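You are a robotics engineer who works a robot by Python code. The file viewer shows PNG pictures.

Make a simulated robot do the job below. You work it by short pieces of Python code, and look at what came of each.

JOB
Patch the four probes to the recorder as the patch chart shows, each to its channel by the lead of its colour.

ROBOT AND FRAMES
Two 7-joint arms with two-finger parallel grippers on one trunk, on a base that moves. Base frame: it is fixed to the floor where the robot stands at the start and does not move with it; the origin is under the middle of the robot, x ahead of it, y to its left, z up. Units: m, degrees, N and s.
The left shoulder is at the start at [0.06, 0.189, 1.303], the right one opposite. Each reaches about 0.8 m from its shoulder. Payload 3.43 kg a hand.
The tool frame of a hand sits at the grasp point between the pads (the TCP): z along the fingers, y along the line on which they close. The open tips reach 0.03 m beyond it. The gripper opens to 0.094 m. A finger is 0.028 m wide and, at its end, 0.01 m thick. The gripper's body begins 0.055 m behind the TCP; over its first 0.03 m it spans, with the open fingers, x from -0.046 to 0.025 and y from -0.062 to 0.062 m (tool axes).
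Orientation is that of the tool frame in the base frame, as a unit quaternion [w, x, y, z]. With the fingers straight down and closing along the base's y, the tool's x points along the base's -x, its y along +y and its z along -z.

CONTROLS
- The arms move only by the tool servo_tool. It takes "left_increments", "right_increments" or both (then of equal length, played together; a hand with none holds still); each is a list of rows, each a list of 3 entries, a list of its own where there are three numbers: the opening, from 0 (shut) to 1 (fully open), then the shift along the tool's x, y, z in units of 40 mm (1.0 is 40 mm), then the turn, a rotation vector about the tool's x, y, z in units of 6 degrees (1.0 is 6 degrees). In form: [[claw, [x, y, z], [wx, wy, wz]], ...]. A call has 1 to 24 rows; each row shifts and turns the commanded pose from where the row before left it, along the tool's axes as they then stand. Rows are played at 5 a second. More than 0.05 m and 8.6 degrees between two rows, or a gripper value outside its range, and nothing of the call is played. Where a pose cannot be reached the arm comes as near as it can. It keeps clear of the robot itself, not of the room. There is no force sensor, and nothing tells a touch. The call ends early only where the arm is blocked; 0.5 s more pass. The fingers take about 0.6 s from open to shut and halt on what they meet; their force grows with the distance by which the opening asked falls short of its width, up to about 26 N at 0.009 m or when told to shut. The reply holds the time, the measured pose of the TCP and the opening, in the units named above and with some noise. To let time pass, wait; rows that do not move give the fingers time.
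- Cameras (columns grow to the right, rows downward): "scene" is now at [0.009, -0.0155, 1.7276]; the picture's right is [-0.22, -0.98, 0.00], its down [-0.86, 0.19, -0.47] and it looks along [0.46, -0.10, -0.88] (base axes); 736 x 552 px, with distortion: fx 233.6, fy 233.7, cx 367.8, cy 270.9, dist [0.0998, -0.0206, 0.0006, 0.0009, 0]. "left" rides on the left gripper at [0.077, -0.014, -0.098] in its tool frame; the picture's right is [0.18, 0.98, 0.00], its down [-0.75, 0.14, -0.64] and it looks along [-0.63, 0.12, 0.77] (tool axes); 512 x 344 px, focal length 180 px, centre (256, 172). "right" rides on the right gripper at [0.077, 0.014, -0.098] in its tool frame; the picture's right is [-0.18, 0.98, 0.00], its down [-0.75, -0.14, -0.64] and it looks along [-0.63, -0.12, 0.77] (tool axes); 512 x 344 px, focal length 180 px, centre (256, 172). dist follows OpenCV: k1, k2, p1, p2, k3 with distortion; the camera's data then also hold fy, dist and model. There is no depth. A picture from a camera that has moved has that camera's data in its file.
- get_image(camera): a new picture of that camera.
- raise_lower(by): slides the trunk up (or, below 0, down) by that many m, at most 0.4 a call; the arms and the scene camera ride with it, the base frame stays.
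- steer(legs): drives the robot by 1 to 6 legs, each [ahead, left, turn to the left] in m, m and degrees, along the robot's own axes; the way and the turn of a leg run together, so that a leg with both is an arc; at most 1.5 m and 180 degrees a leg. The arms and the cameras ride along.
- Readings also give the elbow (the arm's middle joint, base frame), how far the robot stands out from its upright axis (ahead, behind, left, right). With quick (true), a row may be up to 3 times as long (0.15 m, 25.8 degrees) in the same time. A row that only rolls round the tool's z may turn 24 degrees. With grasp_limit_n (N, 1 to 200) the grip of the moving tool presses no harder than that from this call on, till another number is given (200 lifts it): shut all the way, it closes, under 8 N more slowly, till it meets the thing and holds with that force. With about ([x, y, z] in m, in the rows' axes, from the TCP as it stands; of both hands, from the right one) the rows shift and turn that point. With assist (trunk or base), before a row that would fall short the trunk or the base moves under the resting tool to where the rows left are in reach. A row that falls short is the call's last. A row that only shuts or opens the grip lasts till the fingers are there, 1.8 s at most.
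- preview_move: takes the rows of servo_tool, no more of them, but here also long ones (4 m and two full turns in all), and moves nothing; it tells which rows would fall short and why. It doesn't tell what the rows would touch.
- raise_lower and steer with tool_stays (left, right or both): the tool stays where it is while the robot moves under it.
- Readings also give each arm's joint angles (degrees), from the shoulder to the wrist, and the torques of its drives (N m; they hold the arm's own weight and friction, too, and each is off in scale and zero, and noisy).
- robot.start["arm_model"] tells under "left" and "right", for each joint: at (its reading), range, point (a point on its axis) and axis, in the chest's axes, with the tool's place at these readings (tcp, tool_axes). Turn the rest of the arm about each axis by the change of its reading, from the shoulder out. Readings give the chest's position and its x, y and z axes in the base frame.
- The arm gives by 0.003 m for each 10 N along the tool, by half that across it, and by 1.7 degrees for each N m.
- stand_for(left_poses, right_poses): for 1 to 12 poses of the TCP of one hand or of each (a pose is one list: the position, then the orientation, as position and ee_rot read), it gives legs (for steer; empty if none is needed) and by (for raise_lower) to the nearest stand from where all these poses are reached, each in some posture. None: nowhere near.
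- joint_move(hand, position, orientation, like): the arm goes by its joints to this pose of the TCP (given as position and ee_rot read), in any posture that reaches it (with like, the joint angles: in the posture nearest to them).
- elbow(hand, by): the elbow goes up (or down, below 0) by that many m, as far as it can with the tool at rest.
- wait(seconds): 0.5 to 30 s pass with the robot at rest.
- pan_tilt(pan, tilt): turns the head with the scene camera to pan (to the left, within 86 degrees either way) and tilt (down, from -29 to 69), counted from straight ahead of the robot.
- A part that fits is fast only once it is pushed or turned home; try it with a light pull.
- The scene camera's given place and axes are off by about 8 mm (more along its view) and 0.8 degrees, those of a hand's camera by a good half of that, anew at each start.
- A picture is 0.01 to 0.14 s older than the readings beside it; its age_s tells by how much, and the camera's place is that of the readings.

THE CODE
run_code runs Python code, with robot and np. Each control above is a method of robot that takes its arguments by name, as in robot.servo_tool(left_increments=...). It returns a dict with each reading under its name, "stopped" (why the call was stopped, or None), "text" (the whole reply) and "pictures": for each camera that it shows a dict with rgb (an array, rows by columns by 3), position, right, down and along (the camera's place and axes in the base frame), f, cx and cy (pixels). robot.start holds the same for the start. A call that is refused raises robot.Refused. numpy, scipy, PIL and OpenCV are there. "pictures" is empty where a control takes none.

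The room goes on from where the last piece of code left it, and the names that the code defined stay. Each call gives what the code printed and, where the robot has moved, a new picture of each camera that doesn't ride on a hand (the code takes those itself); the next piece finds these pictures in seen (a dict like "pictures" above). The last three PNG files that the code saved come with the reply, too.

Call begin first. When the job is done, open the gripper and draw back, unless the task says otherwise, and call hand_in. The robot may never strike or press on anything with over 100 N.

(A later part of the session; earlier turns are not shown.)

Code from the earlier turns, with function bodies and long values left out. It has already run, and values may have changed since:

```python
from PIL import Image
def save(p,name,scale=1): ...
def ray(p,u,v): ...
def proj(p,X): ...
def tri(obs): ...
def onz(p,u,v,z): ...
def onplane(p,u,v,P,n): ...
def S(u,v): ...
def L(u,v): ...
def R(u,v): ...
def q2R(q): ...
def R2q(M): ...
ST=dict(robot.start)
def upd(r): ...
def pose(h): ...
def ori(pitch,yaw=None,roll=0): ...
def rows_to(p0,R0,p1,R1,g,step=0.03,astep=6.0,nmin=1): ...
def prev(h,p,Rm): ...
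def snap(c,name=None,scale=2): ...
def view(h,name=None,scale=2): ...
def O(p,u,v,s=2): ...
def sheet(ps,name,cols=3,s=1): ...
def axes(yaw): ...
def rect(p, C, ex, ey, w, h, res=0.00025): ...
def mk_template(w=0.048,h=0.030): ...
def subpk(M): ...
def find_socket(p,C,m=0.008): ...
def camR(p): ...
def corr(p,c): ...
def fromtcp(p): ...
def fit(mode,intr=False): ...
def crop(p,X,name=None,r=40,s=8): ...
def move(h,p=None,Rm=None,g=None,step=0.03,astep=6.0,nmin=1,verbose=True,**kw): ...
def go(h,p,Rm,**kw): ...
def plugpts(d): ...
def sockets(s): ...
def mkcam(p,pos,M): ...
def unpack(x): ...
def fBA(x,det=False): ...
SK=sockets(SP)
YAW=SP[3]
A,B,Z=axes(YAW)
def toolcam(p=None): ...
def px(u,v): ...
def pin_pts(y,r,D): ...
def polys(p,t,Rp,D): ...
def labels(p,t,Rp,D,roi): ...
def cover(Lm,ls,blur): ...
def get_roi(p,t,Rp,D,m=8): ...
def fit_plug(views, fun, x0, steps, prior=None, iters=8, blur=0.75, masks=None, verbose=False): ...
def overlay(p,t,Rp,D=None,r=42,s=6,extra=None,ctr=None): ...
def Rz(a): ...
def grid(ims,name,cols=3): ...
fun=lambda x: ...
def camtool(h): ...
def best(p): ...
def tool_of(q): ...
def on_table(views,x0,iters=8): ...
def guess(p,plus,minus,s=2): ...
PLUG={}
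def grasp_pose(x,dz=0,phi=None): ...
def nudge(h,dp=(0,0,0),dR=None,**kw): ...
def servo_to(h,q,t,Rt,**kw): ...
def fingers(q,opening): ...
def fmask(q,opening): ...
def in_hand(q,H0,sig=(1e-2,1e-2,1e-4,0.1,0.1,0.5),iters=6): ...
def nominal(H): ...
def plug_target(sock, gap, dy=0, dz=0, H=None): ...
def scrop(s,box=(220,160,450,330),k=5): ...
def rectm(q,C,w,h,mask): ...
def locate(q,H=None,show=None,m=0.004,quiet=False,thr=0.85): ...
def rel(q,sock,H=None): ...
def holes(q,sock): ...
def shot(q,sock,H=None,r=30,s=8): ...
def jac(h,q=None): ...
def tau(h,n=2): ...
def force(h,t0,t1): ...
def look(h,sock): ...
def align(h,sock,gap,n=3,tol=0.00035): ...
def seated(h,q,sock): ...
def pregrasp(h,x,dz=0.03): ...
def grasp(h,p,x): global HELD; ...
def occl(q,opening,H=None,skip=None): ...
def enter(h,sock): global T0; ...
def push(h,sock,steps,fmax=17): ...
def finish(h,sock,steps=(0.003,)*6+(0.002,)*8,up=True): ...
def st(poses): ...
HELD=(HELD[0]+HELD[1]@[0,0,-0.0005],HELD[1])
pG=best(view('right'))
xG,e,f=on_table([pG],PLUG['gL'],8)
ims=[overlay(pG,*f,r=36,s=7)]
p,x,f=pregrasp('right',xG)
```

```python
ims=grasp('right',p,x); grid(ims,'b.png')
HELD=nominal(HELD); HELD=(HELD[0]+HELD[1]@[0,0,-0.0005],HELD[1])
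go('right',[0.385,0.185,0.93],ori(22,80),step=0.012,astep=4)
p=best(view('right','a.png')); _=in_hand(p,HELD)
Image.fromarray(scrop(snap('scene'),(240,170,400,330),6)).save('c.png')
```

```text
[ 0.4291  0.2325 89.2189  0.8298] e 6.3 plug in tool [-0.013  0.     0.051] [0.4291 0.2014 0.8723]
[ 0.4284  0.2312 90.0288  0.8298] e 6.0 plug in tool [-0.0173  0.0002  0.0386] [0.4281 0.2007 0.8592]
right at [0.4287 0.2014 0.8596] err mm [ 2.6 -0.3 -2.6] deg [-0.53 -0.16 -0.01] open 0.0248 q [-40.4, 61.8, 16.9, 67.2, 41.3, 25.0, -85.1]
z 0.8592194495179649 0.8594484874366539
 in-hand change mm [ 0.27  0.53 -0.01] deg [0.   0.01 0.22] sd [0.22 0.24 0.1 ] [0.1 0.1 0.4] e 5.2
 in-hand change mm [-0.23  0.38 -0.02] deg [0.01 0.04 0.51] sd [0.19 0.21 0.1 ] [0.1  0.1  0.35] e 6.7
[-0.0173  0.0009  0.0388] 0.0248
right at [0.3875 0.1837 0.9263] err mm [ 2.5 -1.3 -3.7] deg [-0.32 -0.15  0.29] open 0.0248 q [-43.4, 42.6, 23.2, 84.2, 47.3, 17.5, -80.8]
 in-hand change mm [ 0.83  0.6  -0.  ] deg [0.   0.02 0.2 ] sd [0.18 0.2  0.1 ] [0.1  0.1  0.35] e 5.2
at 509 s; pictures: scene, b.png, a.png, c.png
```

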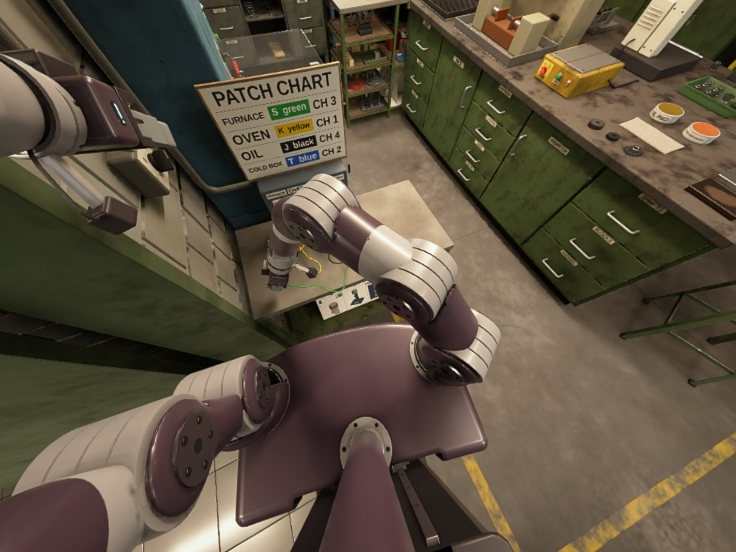

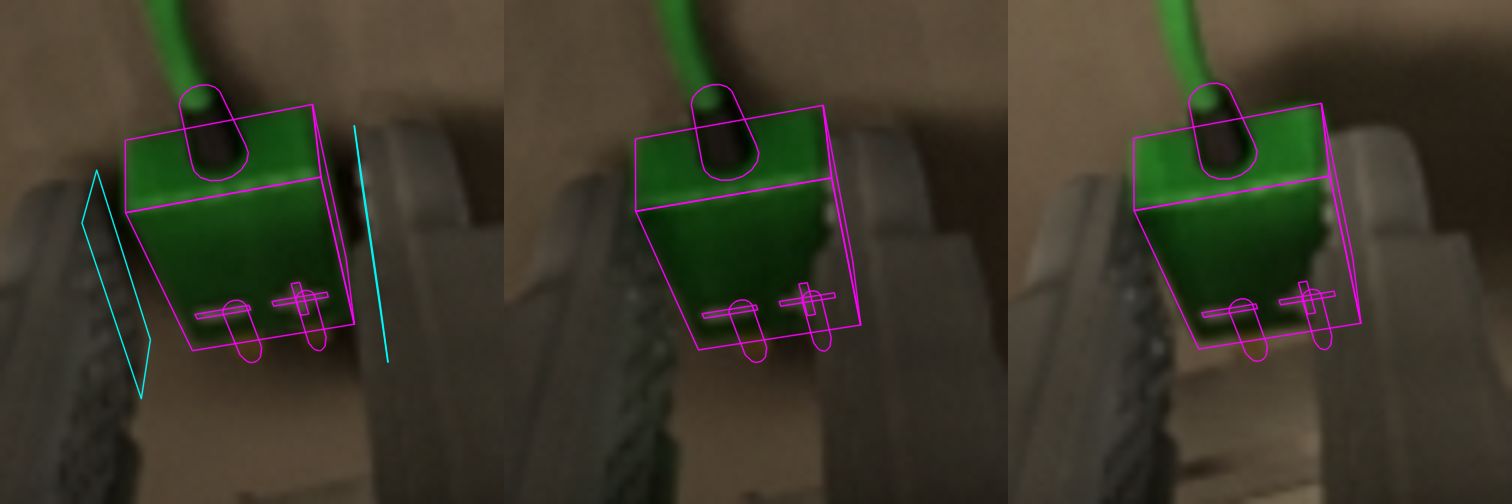

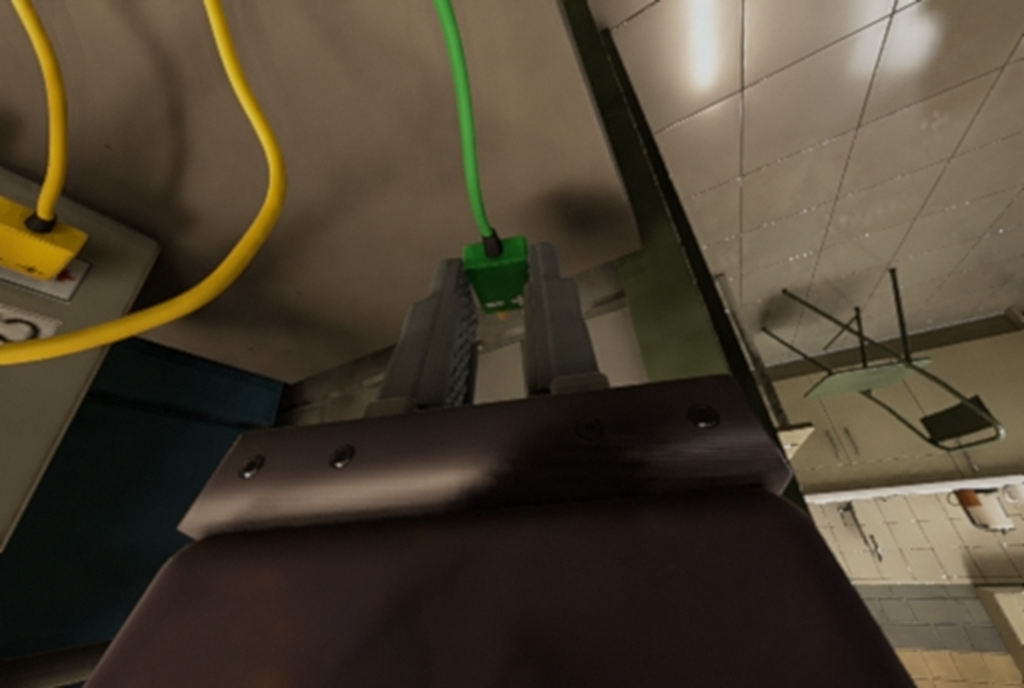

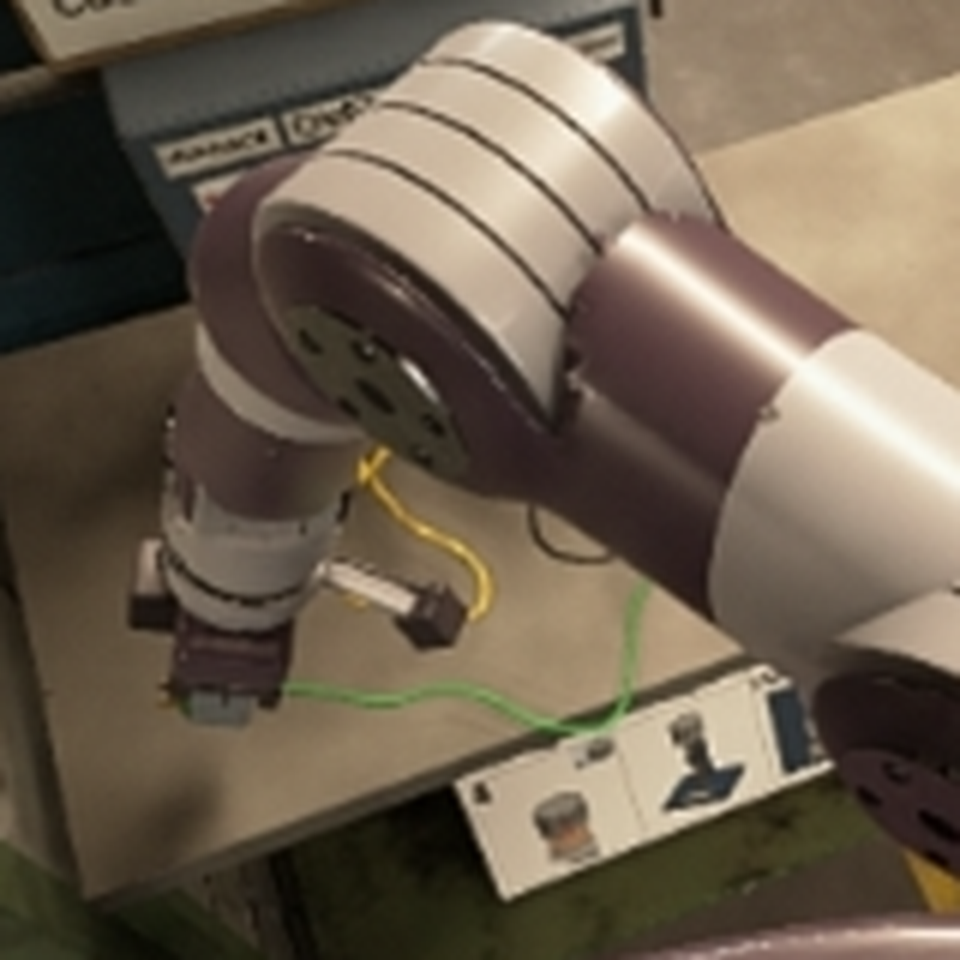

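```python
go('right',[0.39,0.14,1.03],ori(22,45),step=0.015,astep=4)
go('right',*plug_target('FURNACE',0.09,dy=0.01,dz=0.0),step=0.015)
go('right',*plug_target('FURNACE',0.04,dz=0.008),step=0.012)
p=best(view('right','a.png')); Image.fromarray(scrop(snap('scene'),(240,170,400,330),6)).save('c.png')
```

```text
right at [0.3921 0.1412 1.0268] err mm [ 2.1  1.2 -3.2] deg [-0.29  0.04  0.11] open 0.0249 q [-44.6, 33.6, 3.0, 109.3, 1.0, 12.0, -1.6]
right at [0.4819 0.1181 1.069 ] err mm [ 2.6  1.8 -2.1] deg [-0.52 -0.21 -0.06] open 0.0249 q [-40.3, 39.2, -0.9, 92.3, -21.4, 32.2, 46.6]
right at [0.5336 0.1175 1.0766] err mm [ 3.4  2.3 -2.5] deg [-0.55 -0.1   0.05] open 0.0249 q [-36.3, 46.4, -3.9, 80.8, -16.0, 38.2, 37.1]
at 515 s; pictures: scene, a.png, c.png
```

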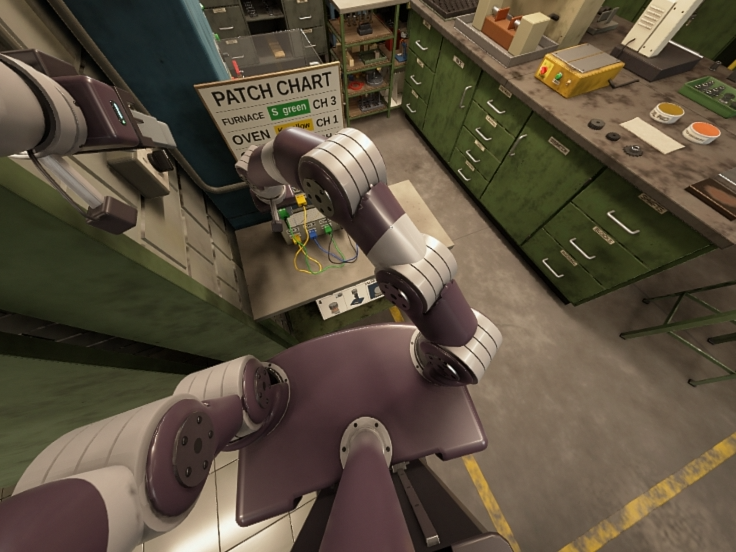

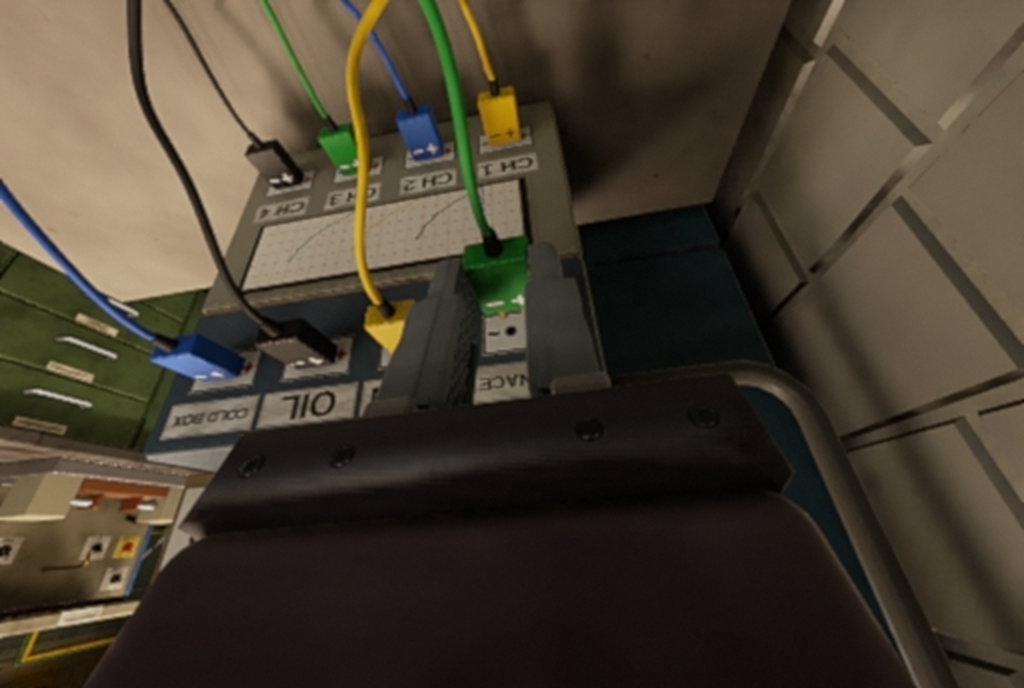

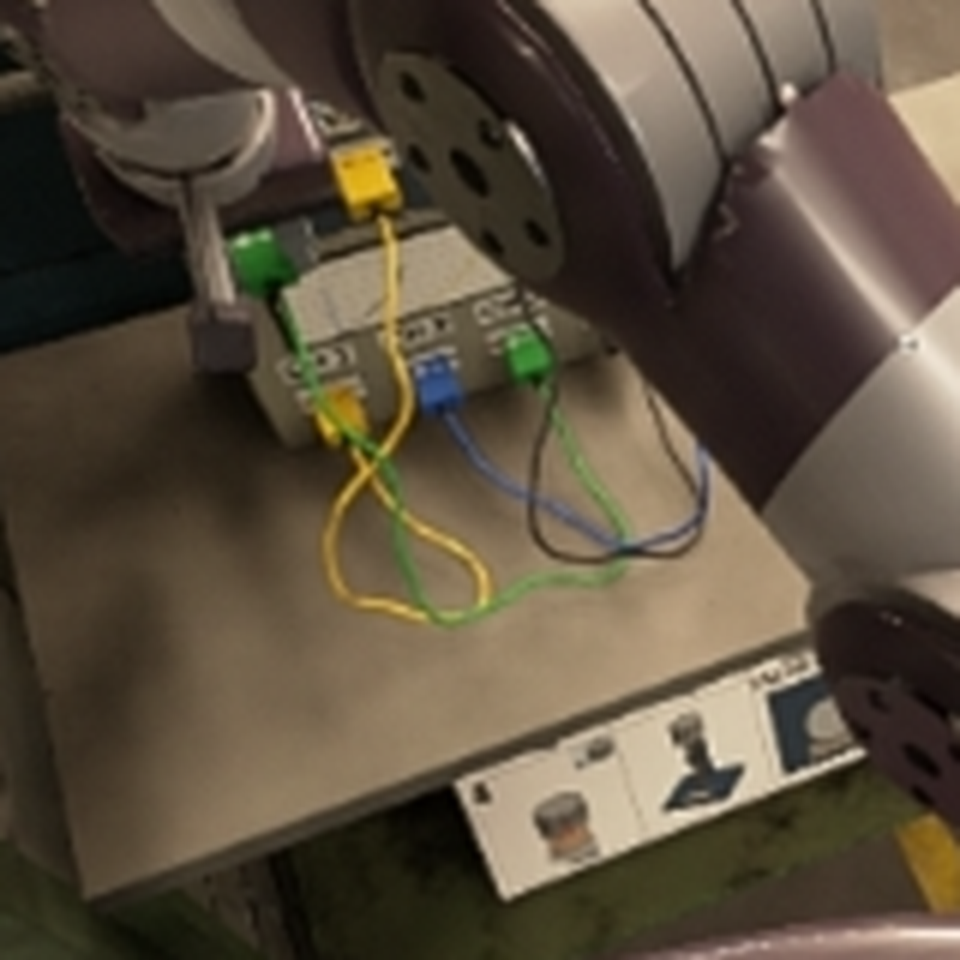

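```python
grid(enter('right','FURNACE'),'a.png')
```

```text
locate 8 shift [-1.18 -0.68 -0.15] [ 0.01 -0.03 -0.03] rms px 0.08 
 tips to FURNACE mm (in,left,up) [-23.08   0.16   5.85] face gap 37.6 deg [-0.47 -0.1  -0.02]
 locate 6 shift [-1.4  -0.38  0.29] [-0.01 -0.04 -0.02] rms px 0.09 
 tips to FURNACE mm (in,left,up) [-7.66 -0.37  0.41] face gap 22.2 deg [-0.05 -0.14 -0.04]
 in-hand change mm [-1.25  0.51  0.07] deg [-0.01 -0.01  0.29] sd [0.15 0.16 0.1 ] [0.1  0.1  0.27] e 7.6
 locate 7 shift [-0.71  0.11 -0.48] [-0.   -0.09 -0.04] rms px 0.15 
 tips to FURNACE mm (in,left,up) [-1.51 -0.54 -0.12] face gap 16.0 deg [-0.08 -0.13 -0.06]
 locate 6 shift [-1.    0.1  -0.92] [-0.03 -0.04 -0.02] rms px 0.14 
 tips to FURNACE mm (in,left,up) [-1.73  0.07 -0.48] face gap 16.2 deg [0.08 0.36 0.43]
 locate 8 shift [-0.63  0.52 -0.59] [-0.   -0.01  0.01] rms px 0.14 
 tips to FURNACE mm (in,left,up) [-2.1   0.13  0.49] face gap 16.6 deg [ 0.31 -0.25 -0.03]
 locate 5 shift [-0.54 -0.22  0.23] [-0.01 -0.04 -0.02] rms px 0.05 
 tips to FURNACE mm (in,left,up) [0.8  0.1  0.76] face gap 13.7 deg [ 0.28 -0.28 -0.07]
 F [ 0.6  0.  -0.7]
 locate 5 shift [-0.54 -0.48  0.08] [-0.02 -0.07 -0.07] rms px 0.06 
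 tips to FURNACE mm (in,left,up) [2.67 0.03 1.23] face gap 11.8 deg [ 0.09 -0.31 -0.14]
 F [ 2.5  0.7 -2.2]
 in-hand change mm [0.86 0.6  0.  ] deg [-0.01  0.01  0.52] sd [0.17 0.15 0.1 ] [0.1  0.1  0.31] e 7.1
at 526 s; pictures: scene, a.png
```

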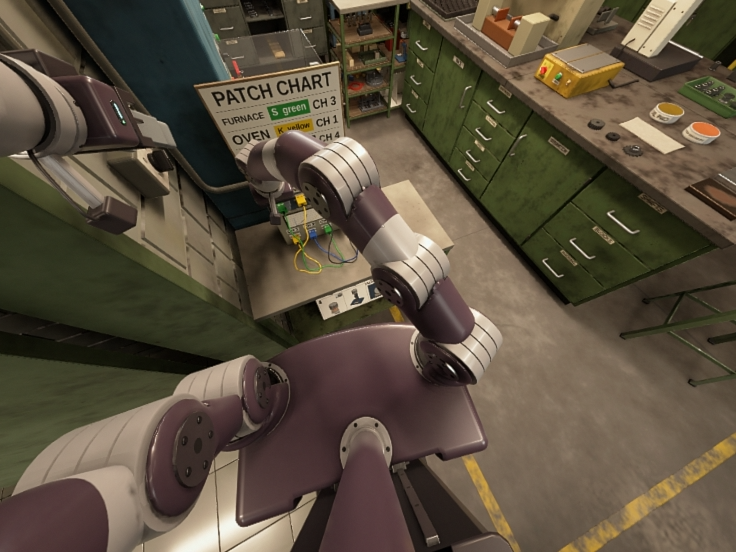

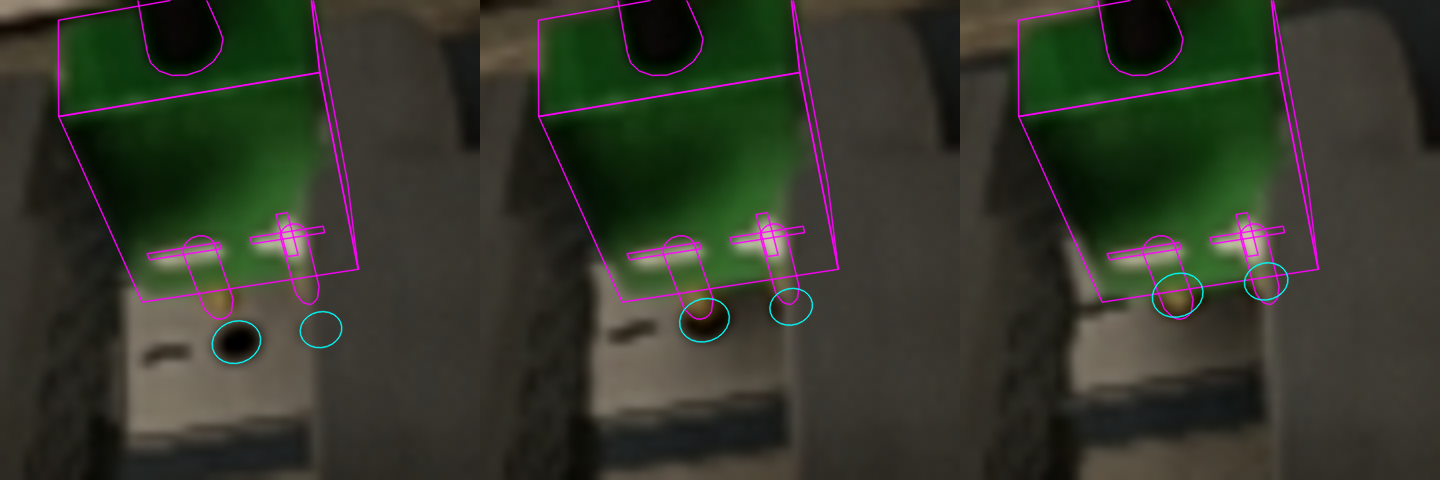

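```python
if finish('right','FURNACE'):
    go('right',(SK['OVEN']+SK['OIL'])/2-A*0.05+Z*0.135+B*0.02,ori(22,YAW),g=1.0)
    q=locate(best(view('right','a.png')),show=True); grid([seated('right',q,n) for n in('FURNACE','OVEN','OIL','COLD','CH1','CH2','CH3','CH4')],'b.png',4)
```

```text
tips to FURNACE mm (in,left,up) [5.9  0.02 1.19] face gap 8.6 deg [ 0.06 -0.46 -0.25]
   F [ 2.7  1.7 -3.7]
 tips to FURNACE mm (in,left,up) [ 7.23 -0.1   1.23] face gap 7.3 deg [ 0.02 -0.17 -0.3 ]
   F [ 4.8  1.4 -3.4]
 tips to FURNACE mm (in,left,up) [8.54 0.02 1.25] face gap 6.0 deg [ 0.07 -0.   -0.19]
   F [ 7.5  0.1 -2.9]
 tips to FURNACE mm (in,left,up) [12.19  0.08  1.19] face gap 2.3 deg [ 0.02 -0.   -0.29]
   F [ 6.9  0.8 -3. ]
 tips to FURNACE mm (in,left,up) [12.92  0.15  1.12] face gap 1.6 deg [-0.04  0.28 -0.28]
   F [10.6  0.7 -1.7]
 tips to FURNACE mm (in,left,up) [13.34  0.07  1.13] face gap 1.2 deg [-0.01  0.58 -0.44]
   F [14.5  0.9 -1.6]
 tips to FURNACE mm (in,left,up) [13.15  0.29  0.97] face gap 1.4 deg [ 0.03  0.84 -0.32]
   F [18.1 -0.3 -1.2]
light pull
 tips to FURNACE mm (in,left,up) [13.03  0.24  1.05] face gap 1.5 deg [ 0.12 -0.76 -0.23]
   F [-4.1  0.7 -3.5]
 tips to FURNACE mm (in,left,up) [13.05  0.27  1.07] face gap 1.5 deg [ 0.07  0.2  -0.12]
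   F [ 9.2 -0.3 -2.3]
 in-hand change mm [0.75 0.43 0.01] deg [-0.    0.    0.19] sd [0.17 0.17 0.1 ] [0.1  0.1  0.36] e 5.8
right at [0.5665 0.0483 1.1734] err mm [ 3.3  1.2 -2.7] deg [-0.31 -0.26 -0.01] open 0.0941 q [-27.6, 40.1, -7.6, 76.8, -8.9, 49.9, 21.8]
 locate 6 shift [-0.71 -0.63  0.39] [-0.01 -0.04  0.01] rms px 0.05 ['CH1lab 0.90 (0.3,0.7)', 'FURNACElab 0.95 (0.2,0.4)', 'OVENlab 0.97 (0.6,0.2)', 'CH3lab 0.87 (0.8,0.5)', 'OILlab 0.98 (0.8,0.2)', 'COLDlab 0.97 (1.2,0.2)']
 seated FURNACE mm (in,left,up) [0.63 0.49 0.03] [-0.2 -0.8 -0.1] e 7.8
 seated OVEN mm (in,left,up) [-0.48  0.01  0.03] [-0.   0.2 -0.6] e 9.2
 seated OIL mm (in,left,up) [-0.24 -0.23  0.04] [-0.3  0.8 -0.7] e 9.8
 seated COLD mm (in,left,up) [ 0.87 -0.29  0.  ] [ 0.1 -1.1  0.8] e 9.6
 seated CH1 mm (in,left,up) [-0.3  -0.03 -0.  ] [-0.   0.2  0.1] e 8.8
 seated CH2 mm (in,left,up) [-0.25 -0.22 -0.  ] [ 0.2 -0.4  0.6] e 11.7
 seated CH3 mm (in,left,up) [ 0.13 -0.2   0.01] [-0.6  0.5 -0.5] e 7.8
 seated CH4 mm (in,left,up) [ 0.52 -0.21  0.01] [-0.   0.3 -0.3] e 9.5
at 547 s; pictures: scene, a.png
```

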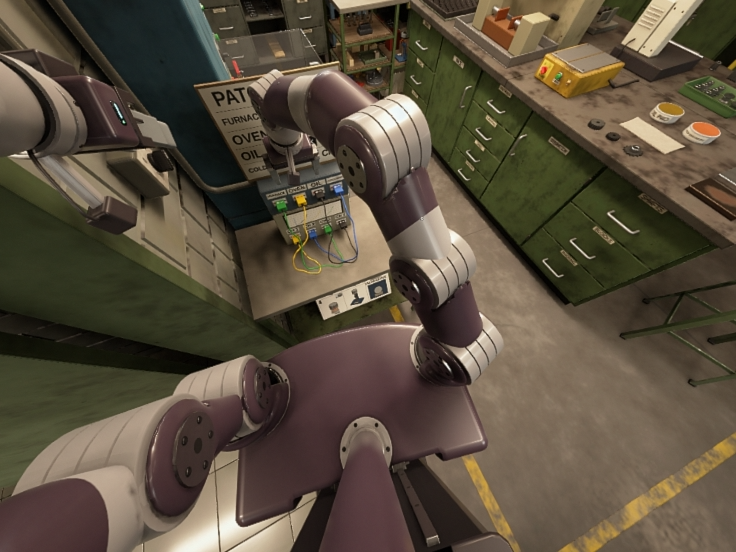

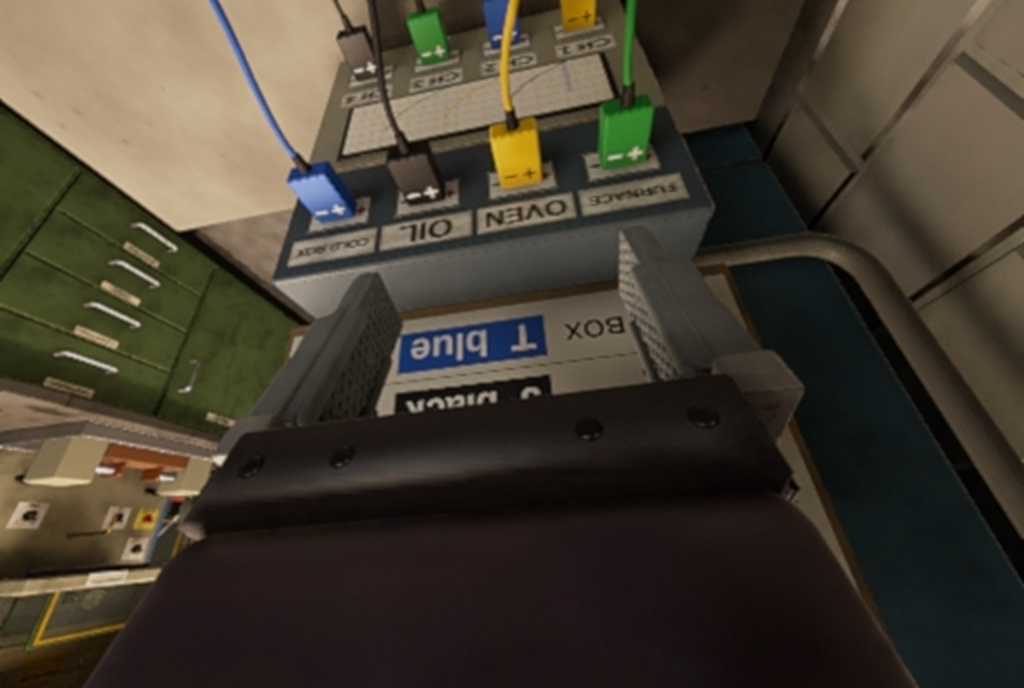

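```python
go('right',[0.53,-0.22,1.17],ori(22,20))
go('right',SK['CH4']-A*0.07+Z*0.09-B*0.12,ori(22,30),step=0.02)
q=locate(best(view('right'))); grid([seated('right',q,n) for n in('CH4','CH3','CH2','CH1')],'b.png',2)
go('right',[0.50,-0.27,1.10],ori(22,15),step=0.02)
go('right',[0.36,-0.28,1.16],ori(15,0))
move('left',g=1.0,nmin=2)
upd(robot.wait(seconds=8))
sF=snap('scene'); Image.fromarray(scrop(sF,(190,55,400,310),5)).save('c.png')
print(ST['right_opening'],ST['left_opening'],ST['robot x, y, heading'])
```

```text
right at [ 0.5344 -0.219   1.1688] err mm [ 4.4  1.  -1.2] deg [-0.29 -0.31  0.46] open 0.0941 q [7.9, 22.6, -0.8, 98.2, 15.3, 41.0, -38.4]
right at [ 0.589  -0.1844  0.9546] err mm [ 4.5  1.1 -1.9] deg [-0.36  0.05  0.28] open 0.0941 q [4.1, 48.4, 10.9, 83.7, 33.5, 21.9, -64.0]
 locate 4 shift [ 0.84  0.03 -0.24] [-0.   -0.03 -0.04] rms px 0.04 
 seated CH4 mm (in,left,up) [ 1.07 -0.02 -0.  ] [-0.  -0.1 -0.1] e 5.2
 seated CH3 mm (in,left,up) [0.77 0.29 0.05] [-0.1 -0.7 -0.1] e 6.0
 seated CH2 mm (in,left,up) [-0.41  0.18  0.03] [ 0.2 -0.3  0.6] e 6.8
 seated CH1 mm (in,left,up) [-0.39  0.08 -0.02] [ 0.6 -0.2  0.5] e 6.9
right at [ 0.5052 -0.2711  1.0999] err mm [ 5.2 -1.1 -0.1] deg [-0.15 -0.25  0.43] open 0.0941 q [15.4, 20.7, 8.4, 105.2, 23.6, 28.3, -50.0]
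right at [ 0.3636 -0.2794  1.1583] err mm [ 3.6  0.6 -1.7] deg [-0.26 -0.4   0.2 ] open 0.0941 q [19.7, -3.5, 6.0, 126.4, 8.3, 36.7, -26.0]
left at [0.3625 0.1994 1.4027] err mm [ 2.5 -0.6  2.7] deg [-0.27 -0.05 -0.51] open 0.094 q [4.9, -18.8, -19.1, 123.8, 6.1, 44.3, -7.6]
0.0941 0.094 [0.0016, 0.0, 0.1]
at 567 s; pictures: scene, b.png, c.png
```

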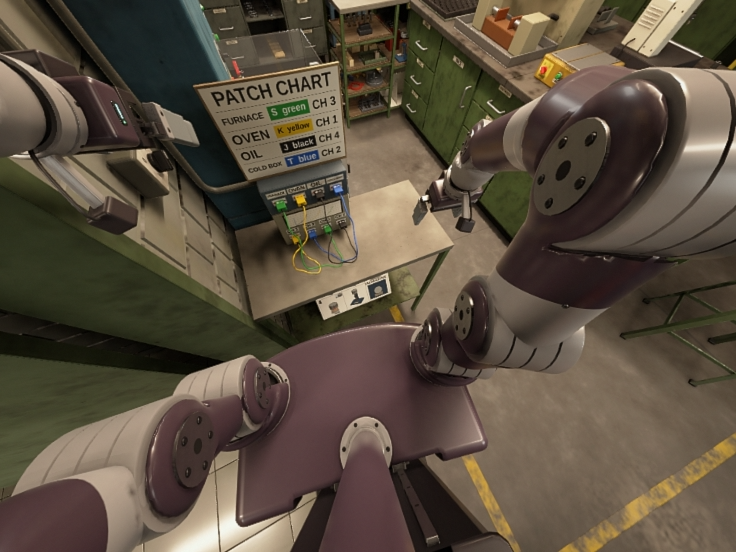

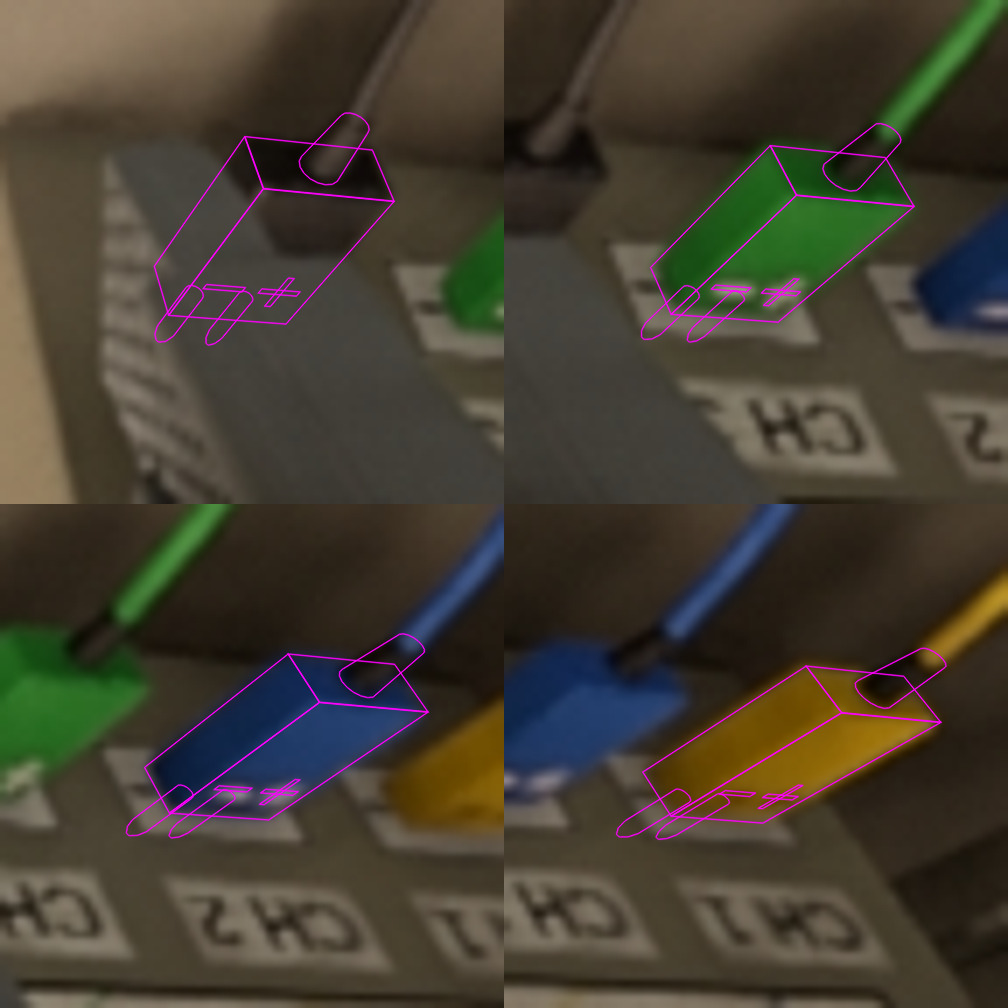

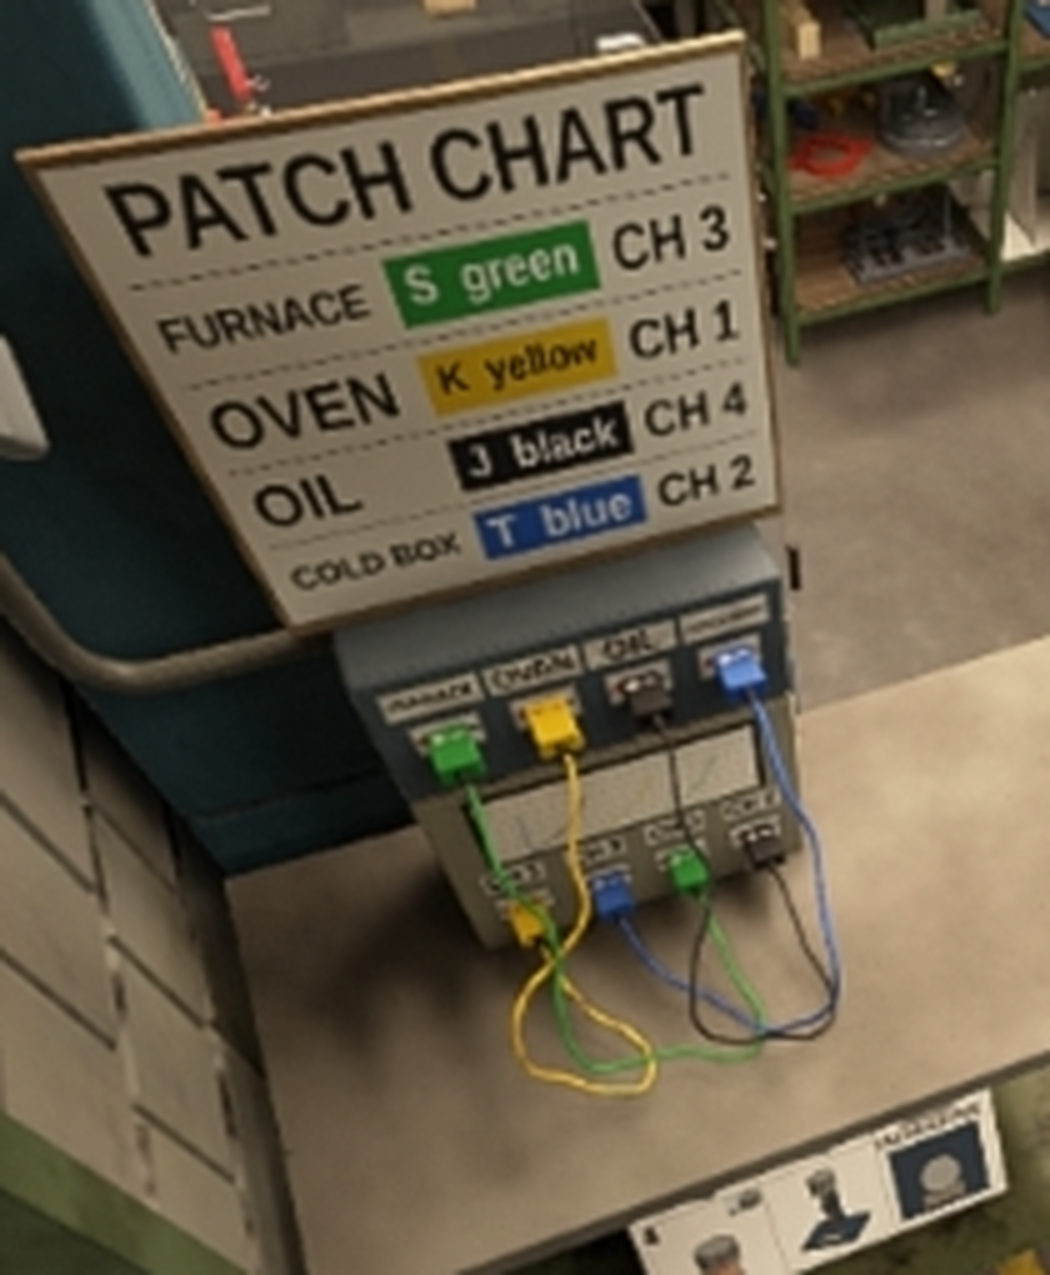

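Request:
hand_in()

```text
Handed in.
```

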